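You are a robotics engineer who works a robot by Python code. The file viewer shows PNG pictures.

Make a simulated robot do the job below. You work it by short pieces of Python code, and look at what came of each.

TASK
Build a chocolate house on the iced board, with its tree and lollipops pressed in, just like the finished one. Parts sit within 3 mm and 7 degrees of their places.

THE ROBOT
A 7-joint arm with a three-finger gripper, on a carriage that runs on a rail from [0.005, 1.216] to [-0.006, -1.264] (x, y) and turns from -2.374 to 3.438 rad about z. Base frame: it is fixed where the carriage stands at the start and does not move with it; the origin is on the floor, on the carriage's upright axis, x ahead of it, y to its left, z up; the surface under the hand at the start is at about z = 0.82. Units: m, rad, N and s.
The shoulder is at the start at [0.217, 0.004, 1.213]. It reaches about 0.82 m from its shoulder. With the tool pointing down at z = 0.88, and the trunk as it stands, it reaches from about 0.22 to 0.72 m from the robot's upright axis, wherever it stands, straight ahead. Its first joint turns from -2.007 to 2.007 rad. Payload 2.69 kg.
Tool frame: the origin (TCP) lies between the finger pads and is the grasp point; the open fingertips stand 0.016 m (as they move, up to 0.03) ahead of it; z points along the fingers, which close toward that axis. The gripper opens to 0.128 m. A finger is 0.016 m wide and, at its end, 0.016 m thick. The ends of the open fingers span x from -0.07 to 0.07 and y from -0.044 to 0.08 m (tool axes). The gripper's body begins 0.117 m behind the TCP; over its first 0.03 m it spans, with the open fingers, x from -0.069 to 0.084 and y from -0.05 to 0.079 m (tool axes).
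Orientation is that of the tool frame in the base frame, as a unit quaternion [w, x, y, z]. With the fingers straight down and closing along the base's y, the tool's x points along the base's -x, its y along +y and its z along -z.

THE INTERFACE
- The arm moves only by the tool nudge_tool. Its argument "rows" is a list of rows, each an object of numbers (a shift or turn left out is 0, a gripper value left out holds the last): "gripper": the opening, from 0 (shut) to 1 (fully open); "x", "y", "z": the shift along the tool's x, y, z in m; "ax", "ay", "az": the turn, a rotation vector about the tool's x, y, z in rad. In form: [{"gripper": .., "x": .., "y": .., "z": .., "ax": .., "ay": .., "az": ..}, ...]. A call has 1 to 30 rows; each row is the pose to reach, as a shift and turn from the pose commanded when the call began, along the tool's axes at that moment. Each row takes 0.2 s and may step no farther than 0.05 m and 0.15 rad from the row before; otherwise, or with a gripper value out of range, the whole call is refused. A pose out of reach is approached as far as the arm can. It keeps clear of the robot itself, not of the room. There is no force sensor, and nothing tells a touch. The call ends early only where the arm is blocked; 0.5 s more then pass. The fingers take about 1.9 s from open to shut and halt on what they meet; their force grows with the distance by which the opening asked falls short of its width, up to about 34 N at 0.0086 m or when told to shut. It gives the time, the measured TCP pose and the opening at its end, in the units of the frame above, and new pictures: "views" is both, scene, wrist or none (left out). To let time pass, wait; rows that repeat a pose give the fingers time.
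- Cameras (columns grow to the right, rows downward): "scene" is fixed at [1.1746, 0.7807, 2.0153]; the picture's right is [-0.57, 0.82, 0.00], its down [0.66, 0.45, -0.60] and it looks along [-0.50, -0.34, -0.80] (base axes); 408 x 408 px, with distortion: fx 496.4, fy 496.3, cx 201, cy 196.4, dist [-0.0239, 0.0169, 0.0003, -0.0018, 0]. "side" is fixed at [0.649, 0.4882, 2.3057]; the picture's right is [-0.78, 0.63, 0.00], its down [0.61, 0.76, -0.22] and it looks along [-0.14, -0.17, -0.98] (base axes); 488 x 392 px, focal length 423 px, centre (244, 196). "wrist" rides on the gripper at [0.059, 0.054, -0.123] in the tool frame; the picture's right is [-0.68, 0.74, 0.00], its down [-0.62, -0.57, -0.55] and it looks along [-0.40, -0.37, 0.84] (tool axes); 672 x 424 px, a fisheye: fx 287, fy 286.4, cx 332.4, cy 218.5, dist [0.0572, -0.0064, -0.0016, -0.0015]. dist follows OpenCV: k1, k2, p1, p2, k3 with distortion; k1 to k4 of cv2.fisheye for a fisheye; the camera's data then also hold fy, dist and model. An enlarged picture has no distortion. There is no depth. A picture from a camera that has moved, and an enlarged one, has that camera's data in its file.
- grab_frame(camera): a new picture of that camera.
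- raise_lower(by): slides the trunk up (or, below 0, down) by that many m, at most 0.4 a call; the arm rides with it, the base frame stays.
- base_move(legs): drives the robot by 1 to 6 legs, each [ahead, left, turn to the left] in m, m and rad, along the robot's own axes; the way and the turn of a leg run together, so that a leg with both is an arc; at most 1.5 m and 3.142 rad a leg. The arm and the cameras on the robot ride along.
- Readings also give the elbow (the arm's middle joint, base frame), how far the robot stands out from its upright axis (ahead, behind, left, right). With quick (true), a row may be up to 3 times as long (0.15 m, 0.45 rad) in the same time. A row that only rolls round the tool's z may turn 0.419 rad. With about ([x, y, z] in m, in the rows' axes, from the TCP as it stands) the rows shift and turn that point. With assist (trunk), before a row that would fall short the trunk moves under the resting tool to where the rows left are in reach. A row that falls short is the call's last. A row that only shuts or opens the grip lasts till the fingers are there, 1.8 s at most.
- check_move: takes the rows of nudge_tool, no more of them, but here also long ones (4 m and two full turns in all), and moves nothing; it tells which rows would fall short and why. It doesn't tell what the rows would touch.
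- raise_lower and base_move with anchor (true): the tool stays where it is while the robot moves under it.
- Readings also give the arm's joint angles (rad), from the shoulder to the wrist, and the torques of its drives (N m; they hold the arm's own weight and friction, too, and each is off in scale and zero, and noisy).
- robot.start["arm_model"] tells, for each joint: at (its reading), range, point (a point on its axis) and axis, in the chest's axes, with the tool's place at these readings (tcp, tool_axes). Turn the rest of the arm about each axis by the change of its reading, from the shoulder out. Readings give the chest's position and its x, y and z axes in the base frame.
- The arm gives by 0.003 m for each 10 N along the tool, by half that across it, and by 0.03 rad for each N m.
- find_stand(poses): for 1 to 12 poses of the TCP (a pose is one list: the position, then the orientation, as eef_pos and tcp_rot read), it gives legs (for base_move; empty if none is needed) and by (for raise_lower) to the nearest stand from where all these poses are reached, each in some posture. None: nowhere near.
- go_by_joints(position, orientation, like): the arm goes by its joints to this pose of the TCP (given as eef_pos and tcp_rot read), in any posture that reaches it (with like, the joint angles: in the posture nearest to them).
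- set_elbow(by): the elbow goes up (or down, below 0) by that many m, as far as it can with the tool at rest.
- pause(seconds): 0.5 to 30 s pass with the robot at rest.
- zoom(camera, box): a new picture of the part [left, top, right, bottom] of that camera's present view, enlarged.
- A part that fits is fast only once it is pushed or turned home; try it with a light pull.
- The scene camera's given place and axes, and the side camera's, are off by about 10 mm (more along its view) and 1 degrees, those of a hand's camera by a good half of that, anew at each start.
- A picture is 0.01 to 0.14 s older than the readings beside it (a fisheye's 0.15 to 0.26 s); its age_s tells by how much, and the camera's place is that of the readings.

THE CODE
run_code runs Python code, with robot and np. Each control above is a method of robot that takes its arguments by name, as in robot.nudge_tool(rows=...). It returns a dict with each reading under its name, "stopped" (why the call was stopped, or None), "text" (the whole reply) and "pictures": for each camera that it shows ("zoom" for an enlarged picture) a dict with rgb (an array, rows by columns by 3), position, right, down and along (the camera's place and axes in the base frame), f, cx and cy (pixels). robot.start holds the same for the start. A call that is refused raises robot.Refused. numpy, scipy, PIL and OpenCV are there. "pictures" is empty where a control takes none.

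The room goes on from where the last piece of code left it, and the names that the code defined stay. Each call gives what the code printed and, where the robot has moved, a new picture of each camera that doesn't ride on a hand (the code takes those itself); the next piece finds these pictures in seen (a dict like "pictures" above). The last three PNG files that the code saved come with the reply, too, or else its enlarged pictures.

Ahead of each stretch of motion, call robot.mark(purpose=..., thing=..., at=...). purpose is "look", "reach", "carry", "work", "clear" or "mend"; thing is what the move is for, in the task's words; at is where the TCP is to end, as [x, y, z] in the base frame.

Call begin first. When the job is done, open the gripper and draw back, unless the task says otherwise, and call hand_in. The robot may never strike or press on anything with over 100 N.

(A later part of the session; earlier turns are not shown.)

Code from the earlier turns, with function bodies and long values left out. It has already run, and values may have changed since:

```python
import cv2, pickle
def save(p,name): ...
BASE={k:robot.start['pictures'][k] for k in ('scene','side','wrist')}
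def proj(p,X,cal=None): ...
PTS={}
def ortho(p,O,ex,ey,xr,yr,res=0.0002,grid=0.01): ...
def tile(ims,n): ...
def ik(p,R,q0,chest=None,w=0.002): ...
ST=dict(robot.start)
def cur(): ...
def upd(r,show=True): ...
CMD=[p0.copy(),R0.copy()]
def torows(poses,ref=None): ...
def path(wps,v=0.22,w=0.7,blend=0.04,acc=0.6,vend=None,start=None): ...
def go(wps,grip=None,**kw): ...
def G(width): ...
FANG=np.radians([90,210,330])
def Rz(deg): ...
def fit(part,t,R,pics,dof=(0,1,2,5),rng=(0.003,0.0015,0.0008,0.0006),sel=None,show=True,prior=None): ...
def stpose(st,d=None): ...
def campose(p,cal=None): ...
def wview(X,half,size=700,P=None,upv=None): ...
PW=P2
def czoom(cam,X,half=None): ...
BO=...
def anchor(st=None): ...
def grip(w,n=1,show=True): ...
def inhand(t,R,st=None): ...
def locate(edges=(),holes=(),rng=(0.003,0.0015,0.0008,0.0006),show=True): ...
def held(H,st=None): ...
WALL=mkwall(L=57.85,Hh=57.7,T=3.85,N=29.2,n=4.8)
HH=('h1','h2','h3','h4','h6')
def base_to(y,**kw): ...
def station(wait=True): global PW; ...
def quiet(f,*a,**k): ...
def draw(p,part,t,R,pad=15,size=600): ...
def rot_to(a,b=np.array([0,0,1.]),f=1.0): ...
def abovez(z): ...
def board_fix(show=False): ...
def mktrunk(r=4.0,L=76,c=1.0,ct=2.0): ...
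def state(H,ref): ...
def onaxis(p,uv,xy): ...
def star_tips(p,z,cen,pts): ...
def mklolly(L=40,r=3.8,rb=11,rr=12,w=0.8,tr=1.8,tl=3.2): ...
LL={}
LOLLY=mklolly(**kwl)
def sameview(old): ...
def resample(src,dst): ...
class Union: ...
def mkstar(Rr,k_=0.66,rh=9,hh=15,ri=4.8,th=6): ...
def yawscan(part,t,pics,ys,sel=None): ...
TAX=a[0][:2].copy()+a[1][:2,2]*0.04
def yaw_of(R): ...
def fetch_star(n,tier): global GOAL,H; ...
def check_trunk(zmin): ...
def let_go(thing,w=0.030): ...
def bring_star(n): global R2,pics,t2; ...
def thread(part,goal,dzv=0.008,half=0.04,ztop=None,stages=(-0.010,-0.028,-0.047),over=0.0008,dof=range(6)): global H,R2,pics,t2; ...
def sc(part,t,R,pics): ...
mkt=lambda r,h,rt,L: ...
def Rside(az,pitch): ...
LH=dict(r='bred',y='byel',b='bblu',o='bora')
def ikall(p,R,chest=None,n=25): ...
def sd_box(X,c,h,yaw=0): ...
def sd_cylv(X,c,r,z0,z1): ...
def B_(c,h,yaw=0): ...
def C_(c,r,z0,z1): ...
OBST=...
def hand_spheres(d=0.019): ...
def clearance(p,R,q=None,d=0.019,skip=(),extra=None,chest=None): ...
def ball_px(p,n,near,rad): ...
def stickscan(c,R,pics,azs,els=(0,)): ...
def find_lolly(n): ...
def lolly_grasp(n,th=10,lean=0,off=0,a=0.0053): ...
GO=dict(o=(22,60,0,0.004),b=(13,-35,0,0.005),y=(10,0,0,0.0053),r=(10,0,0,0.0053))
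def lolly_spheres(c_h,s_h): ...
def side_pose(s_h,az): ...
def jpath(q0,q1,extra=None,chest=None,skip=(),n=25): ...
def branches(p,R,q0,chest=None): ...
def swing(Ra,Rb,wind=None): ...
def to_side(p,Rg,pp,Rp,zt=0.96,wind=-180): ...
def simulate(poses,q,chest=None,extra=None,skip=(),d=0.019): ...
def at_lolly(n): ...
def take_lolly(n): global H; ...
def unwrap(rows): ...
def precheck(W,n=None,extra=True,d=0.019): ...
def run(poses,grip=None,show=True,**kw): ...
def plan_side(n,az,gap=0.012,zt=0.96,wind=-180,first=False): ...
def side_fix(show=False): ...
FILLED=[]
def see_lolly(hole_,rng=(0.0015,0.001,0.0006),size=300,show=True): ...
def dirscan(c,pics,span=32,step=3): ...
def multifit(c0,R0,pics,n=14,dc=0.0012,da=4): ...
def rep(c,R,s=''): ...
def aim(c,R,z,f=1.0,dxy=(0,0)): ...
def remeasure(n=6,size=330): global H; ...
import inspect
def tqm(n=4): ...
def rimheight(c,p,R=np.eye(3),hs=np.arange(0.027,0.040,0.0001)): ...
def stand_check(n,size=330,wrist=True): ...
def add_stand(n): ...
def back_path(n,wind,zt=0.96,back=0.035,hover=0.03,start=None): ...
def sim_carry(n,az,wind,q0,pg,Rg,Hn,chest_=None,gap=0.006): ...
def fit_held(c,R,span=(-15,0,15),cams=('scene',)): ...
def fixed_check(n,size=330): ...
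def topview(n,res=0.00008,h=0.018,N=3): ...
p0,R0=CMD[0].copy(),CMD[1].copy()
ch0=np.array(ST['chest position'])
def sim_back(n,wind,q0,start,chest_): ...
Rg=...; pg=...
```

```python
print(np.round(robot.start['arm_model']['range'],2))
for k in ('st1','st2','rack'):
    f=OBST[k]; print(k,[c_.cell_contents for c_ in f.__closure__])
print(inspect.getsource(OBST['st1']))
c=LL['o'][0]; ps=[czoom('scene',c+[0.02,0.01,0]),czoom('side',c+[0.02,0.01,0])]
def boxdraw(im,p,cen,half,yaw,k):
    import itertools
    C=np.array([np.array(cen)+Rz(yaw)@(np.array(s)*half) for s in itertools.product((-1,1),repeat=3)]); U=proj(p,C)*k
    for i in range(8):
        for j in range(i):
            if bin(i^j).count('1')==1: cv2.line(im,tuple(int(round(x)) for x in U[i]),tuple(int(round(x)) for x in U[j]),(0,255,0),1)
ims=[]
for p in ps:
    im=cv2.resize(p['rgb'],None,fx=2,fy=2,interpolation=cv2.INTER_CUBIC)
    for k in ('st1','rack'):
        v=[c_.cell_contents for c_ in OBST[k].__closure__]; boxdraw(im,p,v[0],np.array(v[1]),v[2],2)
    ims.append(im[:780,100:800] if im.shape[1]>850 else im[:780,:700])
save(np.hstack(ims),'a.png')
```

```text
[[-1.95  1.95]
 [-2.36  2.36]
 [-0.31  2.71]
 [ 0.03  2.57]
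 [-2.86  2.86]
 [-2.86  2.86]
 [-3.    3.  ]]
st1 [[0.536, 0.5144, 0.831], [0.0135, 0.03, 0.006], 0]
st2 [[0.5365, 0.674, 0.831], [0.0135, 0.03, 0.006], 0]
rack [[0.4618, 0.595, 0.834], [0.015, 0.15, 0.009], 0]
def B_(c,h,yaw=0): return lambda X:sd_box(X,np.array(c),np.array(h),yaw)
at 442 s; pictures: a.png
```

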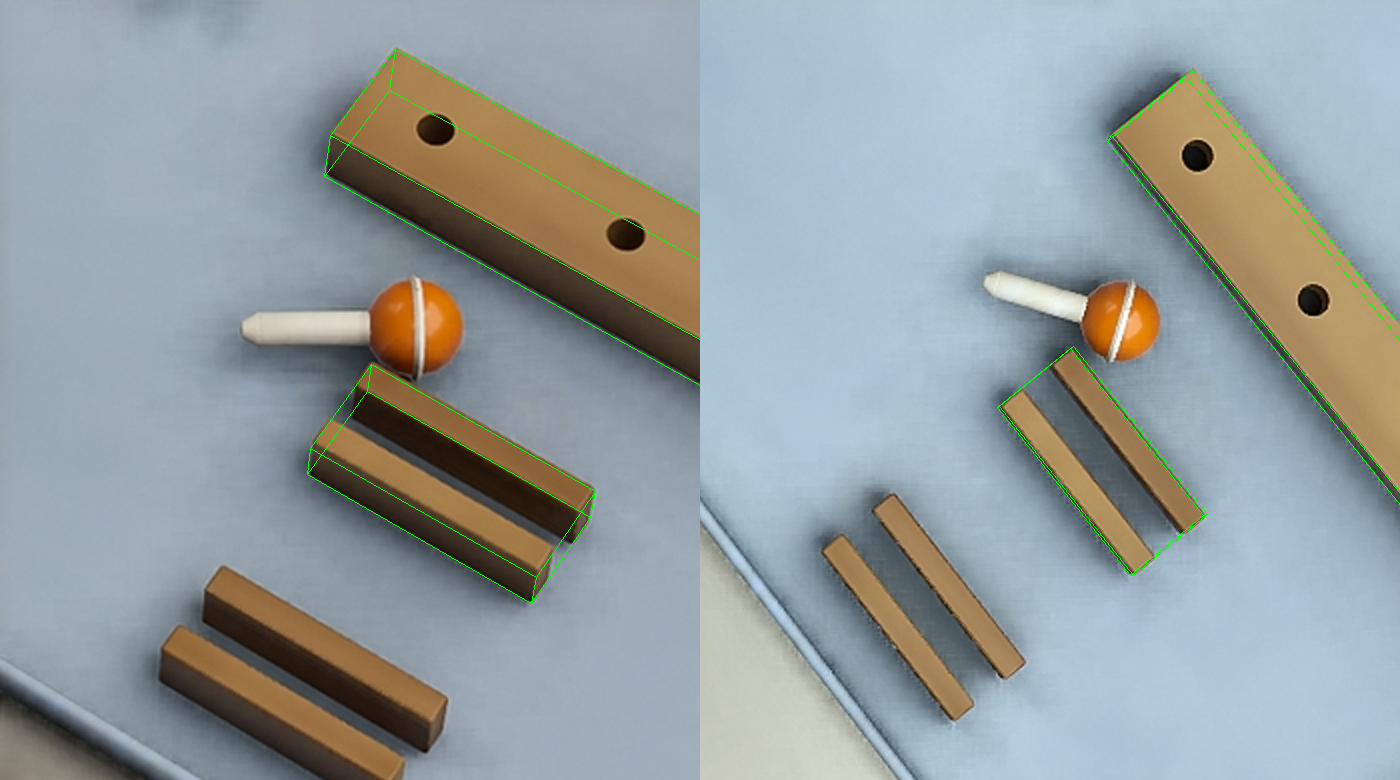

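```python
OBST['st1']=B_([0.536,0.5144,0.8322],[0.0135,0.03,0.0072])
c,R=LL['o']; s=-R[:,2]; stick=np.array([c+s*l for l in np.arange(0.008,0.038,0.002)])
HS={d:hand_spheres(d) for d in (0.019,0.0215)}
out=[]
for th in range(14,35,2):
    for lean in range(40,91,5):
        for off in range(-18,19,3):
            for a in (0.004,0.005):
                pg,Rg=lolly_grasp('o',th,lean,off,a); sh=Rg.T@s
                if not 0.13<sh[2]<0.30: continue
                m={}
                for d,S in HS.items():
                    X=S[:,:3]@Rg.T+pg; r=S[:,3]
                    for k in ('st1','rack','tray'): m[k]=min(m.get(k,9),(OBST[k](X)-r).min())
                    m['stick']=min(m.get('stick',9),(np.linalg.norm(X[:,None]-stick[None],axis=2).min(1)-r-0.0038).min())
                out.append((min(m['st1'],m['rack'],m['tray']+0.0012,m['stick']+0.001),th,lean,off,a,{k:round(v*1e3,1) for k,v in m.items()},np.round(sh,2)))
out.sort(key=lambda o:-o[0])
for o in out[:14]: print(o)
pg,Rg=lolly_grasp('o',*GO['o']); print(clearance(pg,Rg,d=0.0215,skip=('Lo','tray','table')),Rg.T@s)
save(cv2.resize(PW['rgb'],(168,106)),'a.png')
```

```text
(np.float64(0.000544070727127879), 28, 70, -15, 0.004, {'st1': np.float64(0.5), 'rack': np.float64(0.8), 'tray': np.float64(-0.2), 'stick': np.float64(1.8)}, array([ 0.26, -0.95,  0.15]))
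(np.float64(0.0005300862046494666), 28, 65, -12, 0.004, {'st1': np.float64(0.6), 'rack': np.float64(0.5), 'tray': np.float64(-0.4), 'stick': np.float64(2.5)}, array([ 0.2 , -0.96,  0.19]))
(np.float64(0.0005128136254449484), 28, 60, -6, 0.004, {'st1': np.float64(0.5), 'rack': np.float64(0.8), 'tray': np.float64(-0.2), 'stick': np.float64(3.8)}, array([ 0.1 , -0.97,  0.23]))
(np.float64(0.0005016284306197283), 28, 65, -9, 0.004, {'st1': np.float64(0.5), 'rack': np.float64(1.1), 'tray': np.float64(0.0), 'stick': np.float64(3.1)}, array([ 0.15, -0.97,  0.19]))
(np.float64(0.0004937902610580233), 28, 50, 9, 0.004, {'st1': np.float64(0.5), 'rack': np.float64(1.0), 'tray': np.float64(-0.1), 'stick': np.float64(3.4)}, array([-0.15, -0.94,  0.29]))
(np.float64(0.0004821521288649272), 30, 70, -9, 0.004, {'st1': np.float64(0.9), 'rack': np.float64(0.7), 'tray': np.float64(-0.7), 'stick': np.float64(3.1)}, array([ 0.15, -0.97,  0.16]))
(np.float64(0.00047053041286641015), 28, 60, -3, 0.004, {'st1': np.float64(0.5), 'rack': np.float64(1.4), 'tray': np.float64(0.2), 'stick': np.float64(4.4)}, array([ 0.05, -0.97,  0.23]))
(np.float64(0.00046076022060349917), 28, 70, -12, 0.004, {'st1': np.float64(0.5), 'rack': np.float64(1.4), 'tray': np.float64(0.3), 'stick': np.float64(2.5)}, array([ 0.21, -0.97,  0.15]))
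(np.float64(0.0004554345766716937), 28, 50, 6, 0.004, {'st1': np.float64(0.5), 'rack': np.float64(1.3), 'tray': np.float64(0.2), 'stick': np.float64(4.0)}, array([-0.1 , -0.95,  0.29]))
(np.float64(0.0004456161747238489), 28, 55, -3, 0.004, {'st1': np.float64(0.4), 'rack': np.float64(0.5), 'tray': np.float64(-0.5), 'stick': np.float64(4.5)}, array([ 0.05, -0.96,  0.26]))
(np.float64(0.000440814331699423), 28, 55, 6, 0.004, {'st1': np.float64(0.4), 'rack': np.float64(0.6), 'tray': np.float64(-0.4), 'stick': np.float64(3.9)}, array([-0.1 , -0.96,  0.26]))
(np.float64(0.00043915227075222224), 28, 55, 0, 0.004, {'st1': np.float64(0.4), 'rack': np.float64(1.0), 'tray': np.float64(-0.0), 'stick': np.float64(5.0)}, array([ 0.  , -0.97,  0.26]))
(np.float64(0.0004376254433739943), 28, 55, 3, 0.004, {'st1': np.float64(0.4), 'rack': np.float64(1.2), 'tray': np.float64(0.1), 'stick': np.float64(4.5)}, array([-0.05, -0.96,  0.26]))
(np.float64(0.0004225390380963698), 28, 65, -6, 0.004, {'st1': np.float64(0.4), 'rack': np.float64(1.6), 'tray': np.float64(0.1), 'stick': np.float64(3.7)}, array([ 0.1 , -0.98,  0.19]))
(-0.7, 'st1') [ 0.     -0.9841  0.1778]
at 442 s; pictures: a.png
```

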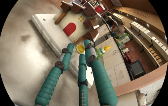

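```python
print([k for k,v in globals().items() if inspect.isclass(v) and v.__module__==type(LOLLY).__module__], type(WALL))
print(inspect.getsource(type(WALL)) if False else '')
def stack(cam,X,z,h=0.02,res=0.00008,N=4):
    acc=0
    for k in range(N):
        p=czoom(cam,np.r_[X,z]+[0.0007*k,-0.0005*k,0]); acc=acc+ortho(p,np.r_[X,z],[1,0,0],[0,1,0],(-h,h),(-h,h),res,0).astype(np.float32)/N
    im=acc.astype(np.uint8).copy()
    for i in range(-4,5):
        u=int((h+i*0.005)/res); cv2.line(im,(u,0),(u,10 if i else 25),(255,0,0),1); cv2.line(im,(0,u),(10 if i else 25,u),(255,0,0),1)
    return im
X=np.array([0.525,0.49])
a_,b_=stack('scene',X,0.839),stack('side',X,0.839)
save(np.hstack([a_,b_,((a_.astype(int)+b_)//2).astype(np.uint8)]),'a.png')
print(campose(BASE['scene'])[1],campose(BASE['side'])[1])
```

```text
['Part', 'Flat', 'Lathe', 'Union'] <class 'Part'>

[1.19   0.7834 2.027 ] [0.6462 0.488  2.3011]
at 442 s; pictures: a.png
```

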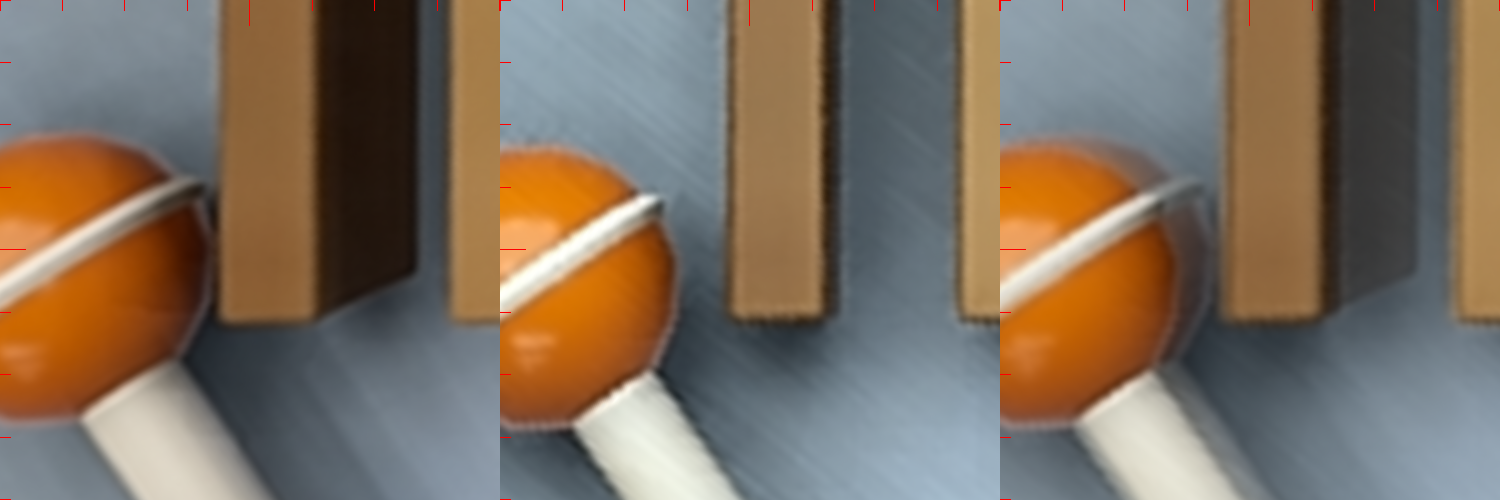

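```python
OBST['st1']=B_([0.5363,0.5144,0.8323],[0.0133,0.03,0.0073])
out=[]
for th in range(24,39,2):
    for lean in range(50,81,5):
        for off in range(-15,10,3):
            for a in (0.0028,0.0034):
                pg,Rg=lolly_grasp('o',th,lean,off,a); sh=Rg.T@s
                if not 0.13<sh[2]<0.28: continue
                m={}
                for d,S in HS.items():
                    X=S[:,:3]@Rg.T+pg; r=S[:,3]
                    for k in ('st1','rack','tray'): m[k]=min(m.get(k,9),(OBST[k](X)-r).min())
                    m['stick']=min(m.get('stick',9),(np.linalg.norm(X[:,None]-stick[None],axis=2).min(1)-r-0.0038).min())
                out.append((round(1e3*min(m['st1'],m['rack'],m['tray']+0.0006,m['stick']),2),th,lean,off,a,{k:round(float(v)*1e3,1) for k,v in m.items()},np.round(sh,2)))
out.sort(key=lambda o:-o[0])
for a in (0.0028,0.0034):
    for o in [o for o in out if o[4]==a][:7]: print(o)
print(np.degrees(FANG))
save(cv2.resize(PW['rgb'],(168,106)),'a.png')
```

```text
(np.float64(1.69), 28, 55, 3, 0.0028, {'st1': 1.7, 'rack': 2.3, 'tray': 1.2, 'stick': 4.8}, array([-0.05, -0.96,  0.26]))
(np.float64(1.63), 28, 55, 0, 0.0028, {'st1': 1.7, 'rack': 2.1, 'tray': 1.0, 'stick': 5.3}, array([ 0.  , -0.97,  0.26]))
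(np.float64(1.6), 28, 60, -3, 0.0028, {'st1': 1.6, 'rack': 2.4, 'tray': 1.3, 'stick': 4.7}, array([ 0.05, -0.97,  0.23]))
(np.float64(1.59), 28, 65, -9, 0.0028, {'st1': 1.6, 'rack': 2.2, 'tray': 1.1, 'stick': 3.4}, array([ 0.15, -0.97,  0.19]))
(np.float64(1.55), 28, 70, -12, 0.0028, {'st1': 1.5, 'rack': 1.8, 'tray': 1.3, 'stick': 2.7}, array([ 0.21, -0.97,  0.15]))
(np.float64(1.52), 28, 65, -6, 0.0028, {'st1': 1.5, 'rack': 2.5, 'tray': 1.1, 'stick': 4.0}, array([ 0.1 , -0.98,  0.19]))
(np.float64(1.51), 28, 60, 0, 0.0028, {'st1': 1.6, 'rack': 2.0, 'tray': 0.9, 'stick': 5.2}, array([-0.  , -0.97,  0.23]))
(np.float64(1.1), 28, 55, 3, 0.0034, {'st1': 1.1, 'rack': 1.8, 'tray': 0.6, 'stick': 4.6}, array([-0.05, -0.96,  0.26]))
(np.float64(1.08), 28, 55, 0, 0.0034, {'st1': 1.1, 'rack': 1.6, 'tray': 0.5, 'stick': 5.1}, array([ 0.  , -0.97,  0.26]))
(np.float64(1.01), 28, 60, -3, 0.0034, {'st1': 1.0, 'rack': 1.9, 'tray': 0.8, 'stick': 4.5}, array([ 0.05, -0.97,  0.23]))
(np.float64(1.0), 28, 65, -9, 0.0034, {'st1': 1.0, 'rack': 1.6, 'tray': 0.5, 'stick': 3.2}, array([ 0.15, -0.97,  0.19]))
(np.float64(0.96), 28, 60, 0, 0.0034, {'st1': 1.0, 'rack': 1.4, 'tray': 0.4, 'stick': 5.0}, array([-0.  , -0.97,  0.23]))
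(np.float64(0.96), 28, 70, -12, 0.0034, {'st1': 1.0, 'rack': 2.0, 'tray': 0.8, 'stick': 2.5}, array([ 0.21, -0.97,  0.15]))
(np.float64(0.93), 28, 65, -6, 0.0034, {'st1': 0.9, 'rack': 2.1, 'tray': 0.6, 'stick': 3.8}, array([ 0.1 , -0.98,  0.19]))
[ 90. 210. 330.]
at 442 s; pictures: a.png
```

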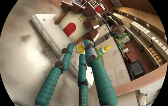

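```python
GO['o']=(28,60,-3,0.0032)
pg,Rg=lolly_grasp('o',*GO['o']); print(pg,[clearance(pg-Rg[:,2]*b,Rg,d=0.0215,skip=('Lo','tray','table')) for b in (0,0.004,0.008,0.012,0.018,0.025,0.03)])
def sim_carry(n,az,wind,q0,pg,Rg,Hn,chest_=None,gap=0.006):
    Rp=side_pose(-Hn[1][:,2],az); h_=np.r_[PTS[LH[n]][:2],BO[2]]; pp=h_+[0,0,0.04+gap]-Rp@Hn[0]
    q0,e=ik(pg,Rg,q0,chest_,w=0.001); print('  grasp q',np.round(q0,2),round(e,4))
    W,tw=to_side(pg,Rg,pp,Rp,0.96,wind); P_=path(W,blend=0.02,start=(pg,Rg))
    r,q=simulate(P_[2:],q0,chest_,lolly_spheres(Hn[0],-Hn[1][:,2]),skip=('L'+n,'P'+n)); pe=pp-[0,0,gap+0.009]
    print('  carry',n,az,round(tw),r,np.round(q,2),'final',clearance(pe,Rp,d=0.0235,skip=('P'+n,)),clearance(pe,Rp,d=0.0235,skip=('board','P'+n))); return q,(pe,Rp)
add_stand('o')
for by in (0.318,0.24,0.16):
    ch_=ch0+[0,by-ch0[1],0]; print('BASE',by)
    q0=np.array(ST['joint angles']); n='o'
    pg,Rg=lolly_grasp(n,*GO[n]); c,R=LL[n]; Hn=(Rg.T@(c-pg),Rg.T@R)
    qh=sim_back(n,160,q0,(CMD[0],CMD[1]),ch_); q1,st_=sim_carry(n,268,-160,qh,pg,Rg,Hn,ch_)
    n='r'; pg,Rg=lolly_grasp(n,*GO[n]); c,R=LL[n]; Hn=(Rg.T@(c-pg),Rg.T@R)
    qh=sim_back(n,60,q1,st_,ch_); q2,st2=sim_carry(n,292,-80,qh,pg,Rg,Hn,ch_)
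OBST.pop('Po')
```

```text
[0.4949 0.486  0.86  ] [(1.5, 'st1'), (3.7, 'rack'), (4.2, 'rack'), (3.7, 'rack'), (3.9, 'rack'), (5.8, 'rack'), (9.5, 'rack')]
BASE 0.318
back o 170 {'err': np.float64(0.0), 'clear': (9.2, 'rack'), 'lo': array([-1.  ,  0.18, -0.31,  2.02, -2.08,  0.06, -2.23]), 'hi': array([-0.24,  0.89,  0.79,  2.54, -0.15,  1.55, -0.32]), 'step': 0.21, 'n': 26} [-1.    0.89  0.06  2.54 -0.22  0.06 -0.32]
  grasp q [-1.1   1.03  0.23  2.47 -0.17 -0.05 -0.35] 0.0
  carry o 268 -168 {'err': np.float64(0.0), 'clear': (6.0, 'board'), 'lo': array([-0.97,  0.55, -0.31,  2.14, -2.37,  0.38, -2.25]), 'hi': array([-0.42,  0.9 ,  0.88,  2.53,  0.06,  1.55, -0.74]), 'step': 0.32, 'n': 26} [-0.42  0.82  0.88  2.14 -2.37  1.55 -2.19] final (7.1, 'board') (9.6, 'Pb')
back r 68 {'err': np.float64(0.0), 'clear': (13.4, 'Lr'), 'lo': array([-0.56,  0.16, -0.31,  2.24, -2.08,  0.69, -3.  ]), 'hi': array([ 0.05,  0.83,  0.58,  2.57,  0.04,  1.34, -2.24]), 'step': 0.28, 'n': 16} [-0.48  0.75 -0.13  2.57  0.04  0.69 -2.72]
  grasp q [-0.61  0.94  0.03  2.57  0.17  0.52 -2.82] 0.0
  carry r 292 -90 {'err': np.float64(0.0), 'clear': (6.0, 'board'), 'lo': array([-0.57, -0.17, -0.2 ,  1.79, -2.43,  0.73, -3.  ]), 'hi': array([ 0.3 ,  0.93,  0.98,  2.35, -0.09,  1.37, -2.22]), 'step': 0.45, 'n': 18} [ 0.3  -0.1   0.98  1.79 -2.43  1.37 -2.29] final (7.8, 'board') (11.4, 'roof1')
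BASE 0.24
back o 170 {'err': np.float64(0.0), 'clear': (9.2, 'rack'), 'lo': array([-1.28,  0.24, -0.22,  2.  , -1.94,  0.2 , -2.28]), 'hi': array([-0.36,  0.96,  0.79,  2.44, -0.38,  1.63,  0.32]), 'step': 0.24, 'n': 26} [-1.28  0.96  0.21  2.32 -0.75  0.2   0.32]
  grasp q [-1.43  1.16  0.37  2.21 -0.86  0.14  0.42] 0.0
  carry o 268 -168 {'err': np.float64(0.0), 'clear': (6.0, 'board'), 'lo': array([-1.19,  0.49, -0.28,  2.26, -2.13,  0.44, -2.21]), 'hi': array([-0.37,  0.85,  0.86,  2.46, -0.26,  1.6 , -0.26]), 'step': 0.23, 'n': 26} [-0.37  0.5   0.86  2.26 -2.13  1.6  -2.12] final (7.1, 'board') (9.6, 'Pb')
back r 68 {'err': np.float64(0.0), 'clear': (13.4, 'Lr'), 'lo': array([-0.64,  0.48, -0.27,  2.27, -1.86,  0.65, -2.9 ]), 'hi': array([-0.36,  0.6 ,  0.56,  2.54, -0.02,  1.44, -2.23]), 'step': 0.25, 'n': 16} [-0.64  0.6  -0.11  2.54 -0.02  0.65 -2.33]
  grasp q [-0.72  0.7   0.03  2.57  0.1   0.47 -2.39] 0.0
  carry r 292 -90 {'err': np.float64(0.0), 'clear': (6.0, 'board'), 'lo': array([-0.66,  0.33, -0.19,  1.81, -2.45,  0.73, -3.  ]), 'hi': array([-0.21,  0.68,  0.97,  2.36, -0.13,  1.37, -2.22]), 'step': 0.26, 'n': 18} [-0.22  0.43  0.97  1.81 -2.45  1.37 -2.28] final (7.8, 'board') (11.4, 'roof1')
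BASE 0.16
back o 170 {'err': np.float64(0.0), 'clear': (9.2, 'rack'), 'lo': array([-1.25,  0.2 , -0.08,  1.91, -1.81,  0.38, -2.37]), 'hi': array([-0.47,  0.65,  0.83,  2.3 , -0.59,  1.73,  0.61]), 'step': 0.25, 'n': 26} [-1.25  0.65  0.3   2.18 -0.9   0.38  0.61]
  grasp q [-1.32  0.76  0.41  2.13 -1.02  0.3   0.74] 0.0
  carry o 268 -168 {'err': np.float64(0.0), 'clear': (6.0, 'board'), 'lo': array([-1.16,  0.27, -0.16,  2.12, -1.87,  0.56, -2.25]), 'hi': array([-0.41,  0.53,  0.86,  2.36, -0.56,  1.63,  0.13]), 'step': 0.2, 'n': 26} [-0.41  0.28  0.86  2.24 -1.87  1.61 -2.14] final (7.1, 'board') (9.6, 'Pb')
back r 68 {'err': np.float64(0.0), 'clear': (13.4, 'Lr'), 'lo': array([-0.77,  0.26, -0.23,  2.22, -1.64,  0.63, -2.55]), 'hi': array([-0.48,  0.4 ,  0.58,  2.45, -0.11,  1.55, -1.93]), 'step': 0.24, 'n': 16} [-0.77  0.4  -0.02  2.45 -0.11  0.63 -1.93]
  grasp q [-0.77  0.41  0.09  2.49 -0.05  0.46 -1.91] 0.0
  carry r 292 -90 {'err': np.float64(0.0), 'clear': (6.0, 'board'), 'lo': array([-0.71,  0.26, -0.13,  1.84, -2.3 ,  0.91, -2.74]), 'hi': array([-0.29,  0.36,  0.96,  2.31, -0.2 ,  1.45, -2.12]), 'step': 0.25, 'n': 18} [-0.29  0.31  0.96  1.84 -2.3   1.45 -2.32] final (7.8, 'board') (11.4, 'roof1')
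at 442 s; pictures: none, as the robot has not moved
```

```python
W,tw=back_path('o',160)
p0,R0=CMD[0].copy(),CMD[1].copy()
robot.mark(purpose='clear',thing='yellow lollipop',at=[float(x) for x in W[1][0]])
P_=[(p0-0.005*R0[:,2],R0)]+path(W[:2],blend=0.012)
print([(np.round((a-p0)*1e3,1),clearance(a,b,d=0.0235)) for a,b in P_])
run(P_,show=False)
pg,Rg=lolly_grasp('o',*GO['o'])
robot.mark(purpose='reach',thing='orange lollipop',at=[float(x) for x in pg])
r=base_to(0.16,anchor=True); print(r['text'][:600])
ims,c2,pp_=fixed_check('y',250); print(rimheight(c2,pp_[0])); ims2,c2,pp_=fixed_check('b',250); print(rimheight(c2,pp_[0]))
save(tile(ims+ims2,4),'a.png'); print(CMD[0],cur()[0],ST['joint angles'])
```

```text
[(array([-0. ,  4.9,  0.7]), (3.1, 'Py')), (array([-0. ,  9.8,  1.5]), (4.3, 'Py')), (array([-0.1, 34.7, 10.8]), (21.4, 'Py')), (array([-0.1, 42.3, 38.8]), (35.5, 'Py')), (array([-0.1, 44.5, 48.4]), (42.2, 'Py'))]
base [0.0017 0.1616 1.032 ] -0.0123 tcp [0.5674 0.0289 0.9294] None
clock: 447.5
eef_pos: [0.5674, 0.0289, 0.9294]
tcp_rot: [0.653, 0.757, 0.005, -0.005]
opening: 0.0316
joint angles: [-0.492, 0.284, 0.946, 1.799, -1.908, 1.826, -2.546]
joint torques: [0.17, 0.9, -17.51, -3.27, -0.91, 1.49, 0.06]
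elbow: [0.4491, 0.2833, 1.1741]
trunk travel left (down, up): [-0.649, 0.341]
robot x, y, heading: [-0.0004, 0.1584, -0.013]
stands out: [0.652, 0.218, 1.265, 1.637]
chest position: [0.0017, 0.1616, 1.032]
chest axes: [[0.9999, -0.0123, 0.0], [0.0123, 0.9999, 0.0001], [0.0, -0.0001, 1.0]]
y ball [ 0.18  0.39 33.69]
(np.float64(33.19999999999997), np.float32(32.069412))
b ball [-0.03 -0.12 33.57]
(np.float64(33.599999999999966), np.float32(37.121857))
[0.5669 0.0271 0.93  ] [0.5674 0.0289 0.9294] [-0.492, 0.284, 0.946, 1.799, -1.908, 1.826, -2.546]
at 448 s; pictures: scene, side, a.png
```

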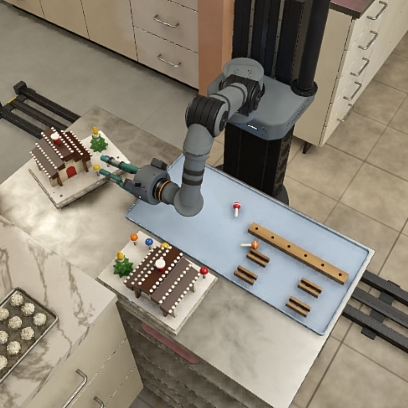

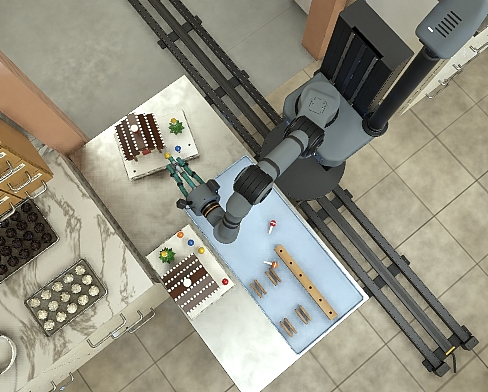

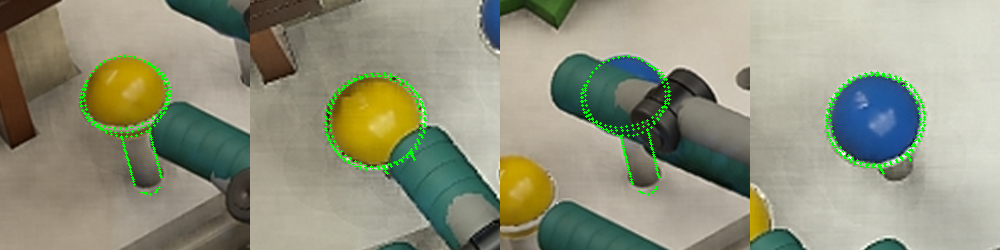

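```python
side_fix(True); anchor()
W2=W[2:]
P_=path(W2,blend=0.015); r,q=simulate(P_,np.array(ST['joint angles']),None,None,d=0.0235); print(r,np.round(q,2))
tx=robot.check_move(rows=unwrap(torows(P_[:29]+[P_[-1]])))['text']; print(tx)
if tx.startswith('every row') and r['clear'][0]>5:
    run(P_,grip=G(0.0282),show=False); print(ST['joint angles'],ST['opening'],ST['stopped'],ST['joint torques'])
    pics=at_lolly('o')
```

```text
locate d [-1.0468 -0.8911  0.0978  3.3756 -1.9154 -1.835 ] med 0.14 n [51, 34, 35, 60, 116] 1 
   true [0.5668 0.0285 0.9296] psi -85.66 true-cmd [-0.0748  1.4484 -0.4066] [ 0.9108  2.1656 -5.9784]
{'err': np.float64(0.0), 'clear': (9.0, 'rack'), 'lo': array([-1.34,  0.29, -0.07,  1.83, -1.89,  0.37, -2.5 ]), 'hi': array([-0.49,  0.77,  0.92,  2.29, -0.54,  1.8 ,  0.53]), 'step': 0.24, 'n': 27} [-1.34  0.77  0.32  2.14 -0.85  0.37  0.53]
every row is in reach
[-1.3, 0.705, 0.318, 2.147, -0.852, 0.379, 0.543] 0.0276 None [0.01, 1.29, -13.6, -5.11, -0.45, -0.57, 0.1]
locate d [-0.3356  0.8827  0.2914  1.4925 -2.0943  0.2659] med 0.06 n [122] 5 
   true [0.4819 0.4868 0.8868] psi 122.83 true-cmd [0.9995 2.052  0.2621] [-2.5232  1.9249  7.3486]
at 455 s; pictures: scene, side, a.png
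```

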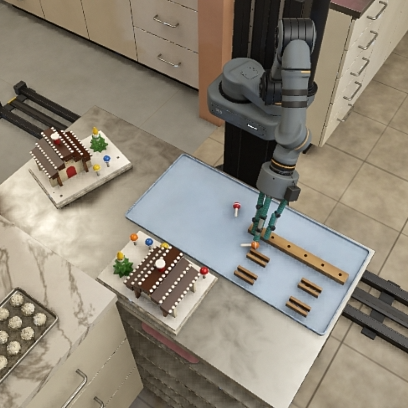

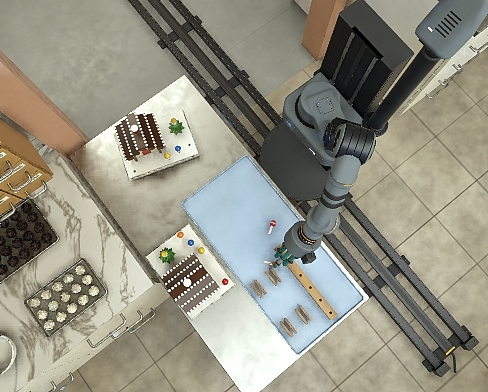

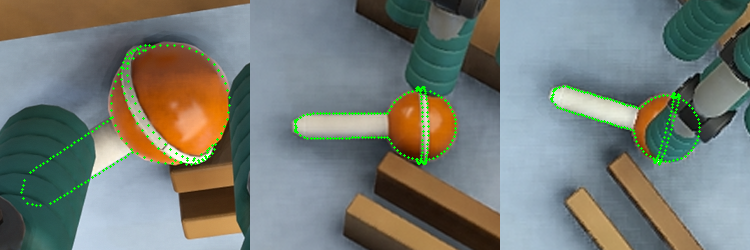

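```python
Wc=wview(np.array([0.525,0.486,0.839]),0.02,500)
im=ortho(Wc,np.array([0.525,0.49,0.839]),[1,0,0],[0,1,0],(-0.02,0.02),(-0.02,0.02),0.00008,0).copy()
for i in range(-4,5):
    u=int((0.02+i*0.005)/0.00008); cv2.line(im,(u,0),(u,10 if i else 25),(255,0,0),1); cv2.line(im,(0,u),(10 if i else 25,u),(255,0,0),1)
save(im,'b.png'); print(campose(Wc)[1]); tq_free=np.array(ST['joint torques'])
c,R=LL['o']; pg,Rg=lolly_grasp('o',*GO['o'])
anchor(); go([(pg-0.018*Rg[:,2],Rg),(pg-0.0015*Rg[:,2],Rg)],v=0.045,blend=0.004,show=False)
station(); quiet(locate,[],HH); Wa=wview(c-R[:,2]*0.005,0.03,500); p_,R_=locate([(LOLLY,c,R,Wa)],HH); e=Rg.T@(pg-p_); print('left to go (tool axes)',e*1e3,np.round(np.array(ST['joint torques'])-tq_free,2))
print(clearance(p_,R_,d=0.0213,skip=('Lo',)))
save(tile([draw(p,LOLLY,c,R,size=330,pad=45) for p in (Wa,czoom('scene',c),czoom('side',c))],3),'a.png')
```

```text
[0.3439 0.4993 0.9635]
locate d [-0.217   1.0243  0.5655  0.713  -3.9335  0.5897] med 0.06 n [119] 4 
   true [0.4945 0.4851 0.8596] psi 122.18 true-cmd [ 0.3217 -0.8718 -1.8044] [ 1.4754 -7.0871 -1.6336]
left to go (tool axes) [-0.9986  0.4558 -0.2071] [-0.12  0.1  -1.89  0.27  0.06  0.18  0.02]
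(0.5, 'tray')
at 458 s; pictures: scene, side, b.png, a.png
```

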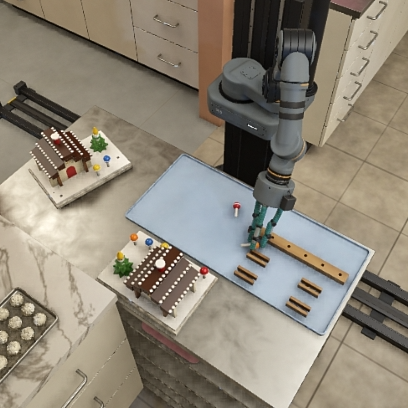

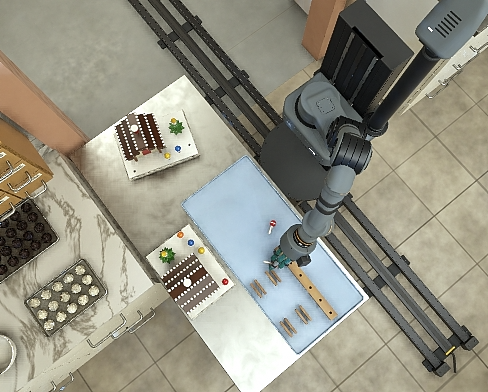

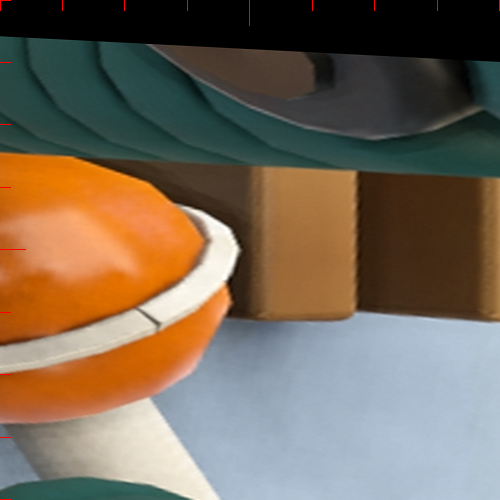

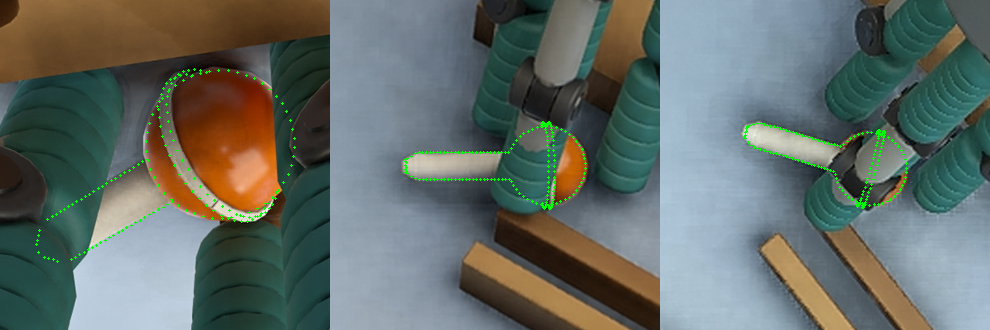

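```python
grip(0.013)
def fit_held(c,R,span=(-12,0,12),cams=('scene','side'),zs=(0.0235,0.025)):
    station(); quiet(locate,[],HH); pics=[wview(c-R[:,2]*0.005,0.035,600)]+[czoom(k,c) for k in cams]; p_,R_=stpose(PW['st']); best=[]
    for zz in zs:
        for da in span:
            try: A=quiet(fit,LOLLY,p_+R_[:,2]*zz,Rz(da)@R,pics,dof=range(6),rng=(0.0015,0.001,0.0006))
            except Exception: continue
            best.append((sum(sc(LOLLY,*A,pics)),A))
    best.sort(key=lambda r:-r[0])
    for s,A in best[:3]:
        h=inhand(*A); print(round(s,1),A[0],h[0]*1e3,-h[1][:,2])
    save(tile([draw(p,LOLLY,*best[0][1],size=330,pad=40) for p in pics],len(pics)),'a.png'); return inhand(*best[0][1])
H=fit_held(c,R,zs=(0.026,0.0275)); print((stpose(PW['st'])[0]-CMD[0])*1e3)
```

```text
t=458.6 p [0.4942 0.4847 0.8592] psi 122.11 z [ 0.472   0.0438 -0.8805] open 0.0245 stop None 
   q [-1.377, 0.833, 0.431, 2.107, -1.009, 0.293, 0.717] tq [0.01, 1.92, -13.83, -4.11, -0.37, -0.07, 0.09]
140.3 [0.5069 0.4863 0.836 ] [ 0.3237  0.1311 27.015 ] [ 0.0248 -0.981   0.1923]
139.3 [0.5069 0.4863 0.8359] [ 0.3356  0.1365 27.0425] [ 0.0244 -0.9812  0.1913]
48.3 [0.5068 0.4863 0.836 ] [ 0.4576  0.1923 26.8881] [ 0.1958 -0.968   0.1567]
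[ 0.3218 -0.7188 -1.4572]
at 460 s; pictures: scene, side, a.png
```

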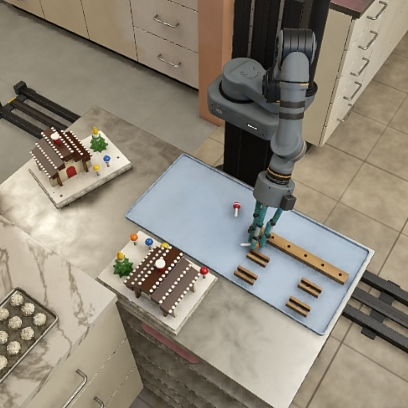

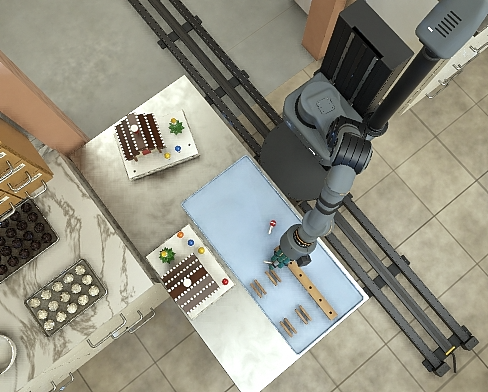

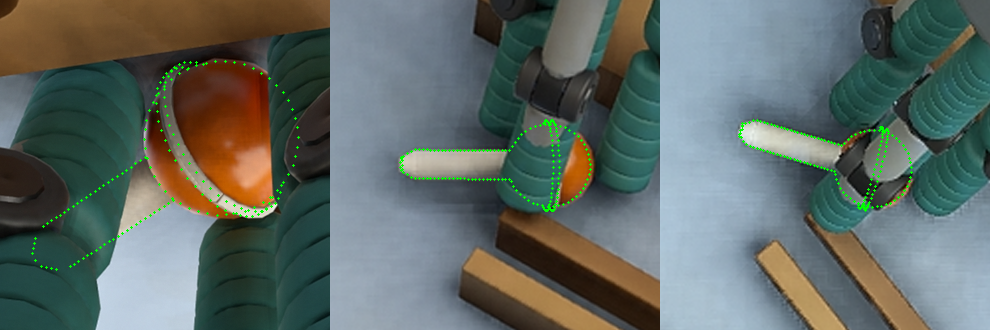

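```python
print(ST['opening'],ST['joint torques'],tq_free)
anchor(); OBST.pop('Lo',None)
for az in (264,268,272):
    W,pp,Rp,hole_=plan_side('o',az,gap=0.007,wind=-168,first=True); print(az,pp); ok=precheck(W,'o')
    pe=pp-[0,0,0.007+0.009]; print('final',clearance(pe,Rp,d=0.0235),clearance(pe,Rp,d=0.0235,skip=('board',)),clearance(pe,Rp,d=0.0235,skip=('board','Pb')))
p_,R_=stpose(PW['st']); ex=lolly_spheres(H[0],-H[1][:,2])
for dv in (-R_[:,2],np.array([0,0,1.]),(-R_[:,2]+[0,0,1])/1.94):
    print([clearance(p_+dv*b,R_,d=0.0198,extra=ex,skip=('tray','table')) for b in (0,0.004,0.008,0.012,0.018,0.025)])
c,R=held(H); save(np.hstack([wview(c,0.028,600)['rgb'],cv2.resize(czoom('scene',c)['rgb'][104:304,104:304],(600,600),interpolation=cv2.INTER_CUBIC)]),'a.png')
```

```text
0.0245 [0.94, 1.54, -13.59, -3.79, -0.35, 0.24, 0.02] [  0.18   1.08 -13.08  -4.95  -0.41  -0.61   0.06]
264 [ 0.4798 -0.0115  0.8963]
{'err': np.float64(0.0), 'clear': (7.0, 'board'), 'lo': array([-1.21,  0.33, -0.15,  2.11, -1.85,  0.53, -2.3 ]), 'hi': array([-0.44,  0.61,  0.92,  2.35, -0.53,  1.7 ,  0.11]), 'step': 0.2, 'n': 26}
every row is in reach
final (6.5, 'board') (8.9, 'Pb') (22.1, 'rimS')
268 [ 0.478  -0.0114  0.8963]
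{'err': np.float64(0.0), 'clear': (7.0, 'board'), 'lo': array([-1.2 ,  0.34, -0.16,  2.11, -1.92,  0.54, -2.22]), 'hi': array([-0.46,  0.61,  0.9 ,  2.36, -0.54,  1.66,  0.11]), 'step': 0.2, 'n': 26}
every row is in reach
final (6.5, 'board') (9.3, 'Pb') (22.1, 'rimS')
272 [ 0.4761 -0.0115  0.8963]
{'err': np.float64(0.0), 'clear': (7.0, 'board'), 'lo': array([-1.21,  0.35, -0.16,  2.11, -1.99,  0.54, -2.13]), 'hi': array([-0.47,  0.61,  0.89,  2.42, -0.54,  1.64,  0.12]), 'step': 0.19, 'n': 27}
every row is in reach
final (6.5, 'board') (9.7, 'Pb') (22.1, 'rimS')
[(1.4, 'st1'), (4.4, 'rack'), (4.8, 'rack'), (4.4, 'rack'), (4.5, 'rack'), (6.2, 'rack')]
[(1.4, 'st1'), (4.1, 'st1'), (4.6, 'st1'), (6.1, 'st1'), (9.5, 'st1'), (14.7, 'st1')]
[(1.4, 'st1'), (5.0, 'st1'), (6.5, 'st1'), (7.3, 'rack'), (9.0, 'rack'), (11.3, 'rack')]
at 460 s; pictures: scene, side, a.png
```

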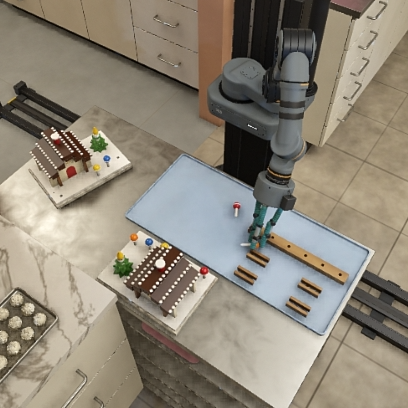

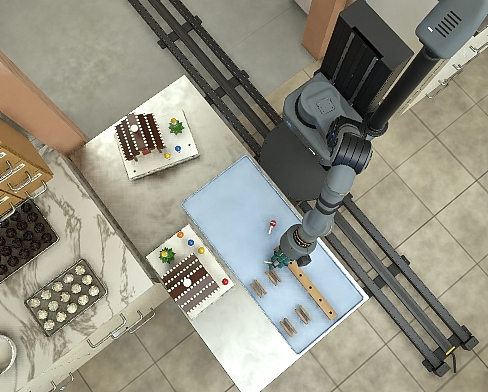

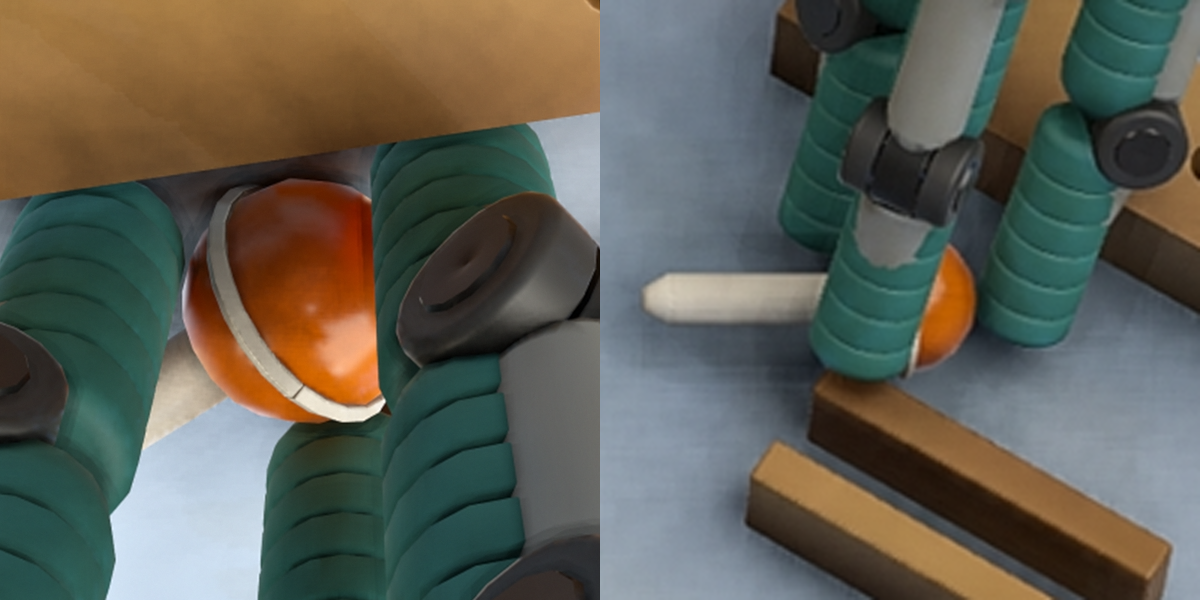

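```python
W,pp,Rp,hole_=plan_side('o',268,gap=0.007,wind=-168,first=True)
robot.mark(purpose='carry',thing='orange lollipop',at=[float(x) for x in pp-[0,0,0.0135]])
p0,R0=CMD[0].copy(),CMD[1].copy(); dv=(-R0[:,2]+[0,0,1]); dv/=np.linalg.norm(dv)
run([(p0+dv*b,R0) for b in (0.002,0.006,0.012)],show=False)
c,R=held(H); H=fit_held(c+dv*0.012,R,zs=(0.026,0.0275,0.029)); print(ST['opening'],ST['joint torques'],(stpose(PW['st'])[0]-CMD[0])*1e3)
```

```text
133.2 [0.5038 0.4861 0.847 ] [ 0.1753  0.2011 27.1187] [ 0.0233 -0.9806  0.1947]
130.6 [0.5038 0.4861 0.8469] [ 0.1556  0.1686 27.1972] [ 0.0242 -0.9809  0.1928]
128.6 [0.5038 0.4861 0.8469] [ 0.1621  0.1887 27.2083] [ 0.0229 -0.9811  0.1921]
0.0243 [0.34, 1.1, -13.79, -4.84, -0.43, -0.53, 0.09] [-0.3595 -0.0745 -0.5789]
at 462 s; pictures: scene, side, a.png
```

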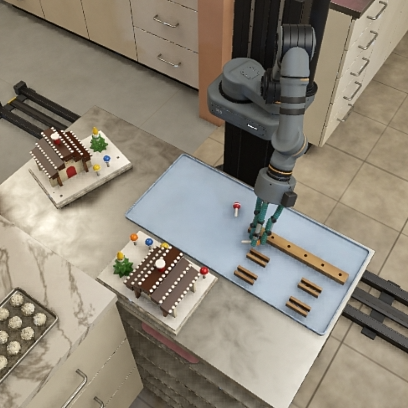

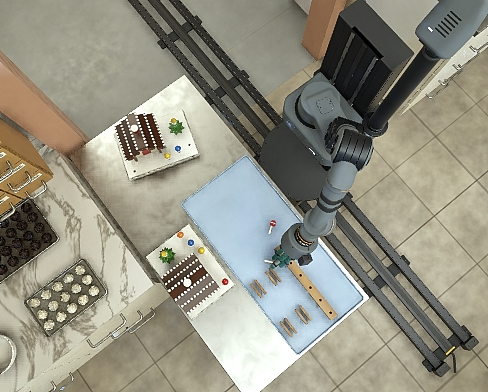

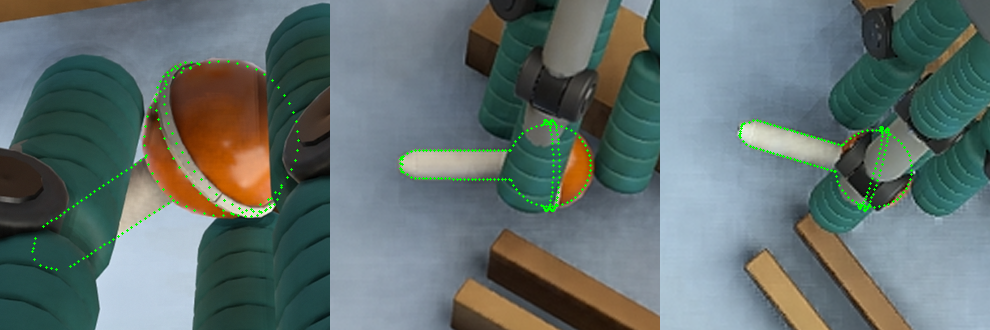

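```python
upd(robot.pause(seconds=3),False)
c,R=held(H); H2=fit_held(c,R,span=(0,),zs=(0.027,0.028)); print(ST['opening'])
```

```text
128.0 [0.5039 0.4861 0.8469] [ 0.1146  0.1421 27.1684] [ 0.0249 -0.9809  0.1929]
127.6 [0.5038 0.4861 0.847 ] [ 0.1394  0.2065 27.0788] [ 0.0235 -0.9806  0.1947]
0.0243
at 465 s; pictures: scene, side, a.png
```

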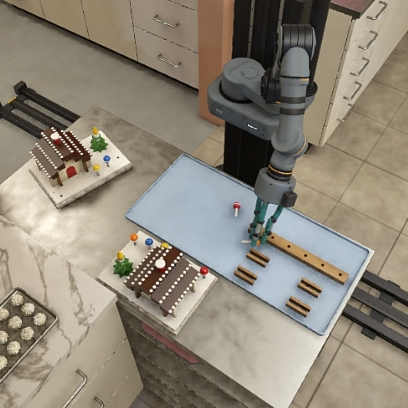

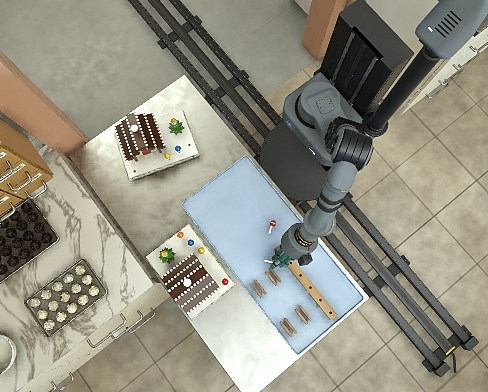

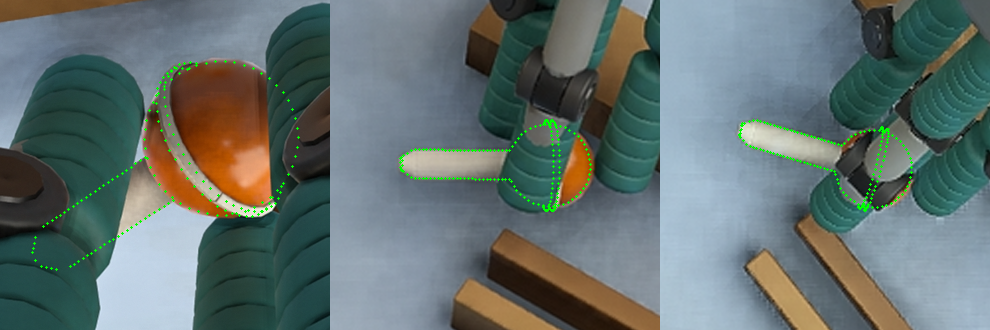

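```python
W,pp,Rp,hole_=plan_side('o',268,gap=0.008,wind=-168,first=True)
W[0]=(CMD[0]+dv*0.018,CMD[1])
if precheck(W,'o'):
    go(W,blend=0.02,v=0.2,w=0.6,show=False); print(ST['stopped'],ST['joint angles'],ST['opening'])
    c3,R3,pics=remeasure(10)
    print('true-cmd',(stpose(PW['st'])[0]-CMD[0])*1e3)
```

```text
{'err': np.float64(0.0), 'clear': (8.0, 'board'), 'lo': array([-1.17,  0.32, -0.17,  2.14, -1.91,  0.54, -2.22]), 'hi': array([-0.44,  0.58,  0.89,  2.37, -0.55,  1.66,  0.07]), 'step': 0.2, 'n': 26}
every row is in reach
None [-0.405, 0.25, 0.897, 2.229, -1.878, 1.651, -2.11] 0.0243
pred tip [-3.36 -2.6   8.24] ball [-3.27 -2.7  48.24] axis [ 0.002 -0.002  1.   ] in hand [ 0.2  0.2 27.1] [ 0.023 -0.981  0.195]
75.5 tip [-4.05 -2.5  10.65] ball [-2.92 -0.87 50.6 ] axis [0.028 0.041 0.999] in hand [ 0.4  2.2 24.8] [-0.001 -0.971  0.238]
74.5 tip [-3.16 -1.84  9.33] ball [-3.75 -1.81 49.33] axis [-0.015  0.001  1.   ] in hand [-0.4  1.1 26.1] [ 0.04  -0.98   0.197]
open 0.0243 tq [0.42, 1.09, -15.01, -1.21, -0.17, 2.09, 0.09]
true-cmd [-3.0619 -2.7189  0.3017]
at 473 s; pictures: scene, side, a.png
```

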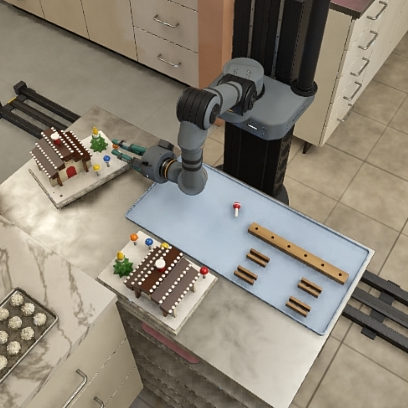

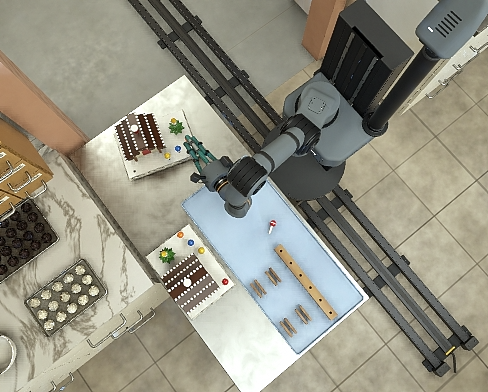

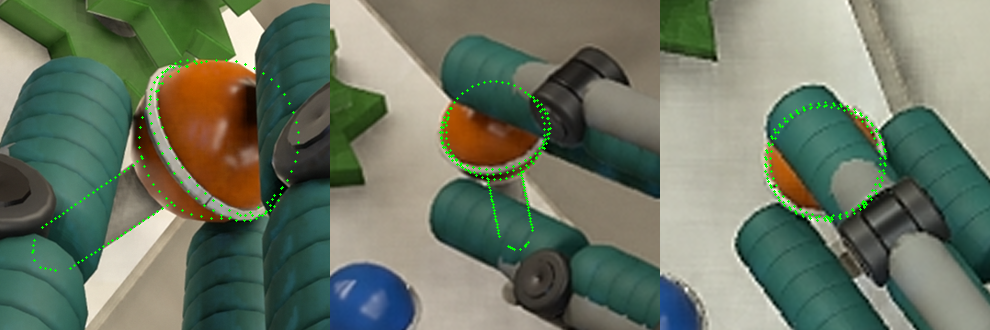

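```python
c,R=held(H); Wp=wview(c-R[:,2]*0.005,0.035,600)
c4,R4=quiet(fit,LOLLY,c,R,[Wp],dof=(3,4,5),rng=(0.001,0.0006)); rep(c4,R4,'turn only')
side_fix(True); c,R=held(H); rep(c,R,'pred'); Wp=wview(c-R[:,2]*0.005,0.035,600)
save(tile([draw(p,LOLLY,c,R,size=400,pad=40) for p in (Wp,czoom('scene',c),czoom('side',c))],3),'a.png')
def topview_at(c,res=0.00008,h=0.018,N=3):
    acc=0
    for k in range(N):
        p=czoom('side',c+[0.0007*k,-0.0004*k,0]); acc=acc+ortho(p,c,[1,0,0],[0,1,0],(-h,h),(-h,h),res,0).astype(np.float32)/N
    im=acc.astype(np.uint8).copy(); m=int(h/res)
    for a in np.linspace(0,2*np.pi,60,endpoint=False): cv2.circle(im,(int(round(m+0.012/res*np.cos(a))),int(round(m+0.012/res*np.sin(a)))),1,(0,0,255),-1)
    return im
save(topview_at(c),'b.png')
```

```text
turn only tip [-3.46  0.2   8.35] ball [-3.27 -2.7  48.24] axis [ 0.005 -0.072  0.997] in hand [ 0.2  0.2 27.1] [ 0.018 -0.992  0.126]
locate d [-0.7943 -2.4475  0.1498  4.8387 -0.3891  2.17  ] med 0.20 n [53, 38, 59, 198, 207] 1 
   true [ 0.475  -0.014   0.8978] psi -84.56 true-cmd [-3.0905 -2.6609  0.468 ] [ 3.1068  3.3388 -6.621 ]
pred tip [-3.42 -2.51  8.39] ball [-3.28 -2.64 48.39] axis [ 0.003 -0.003  1.   ] in hand [ 0.2  0.2 27.1] [ 0.023 -0.981  0.195]
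at 474 s; pictures: scene, side, a.png, b.png
```

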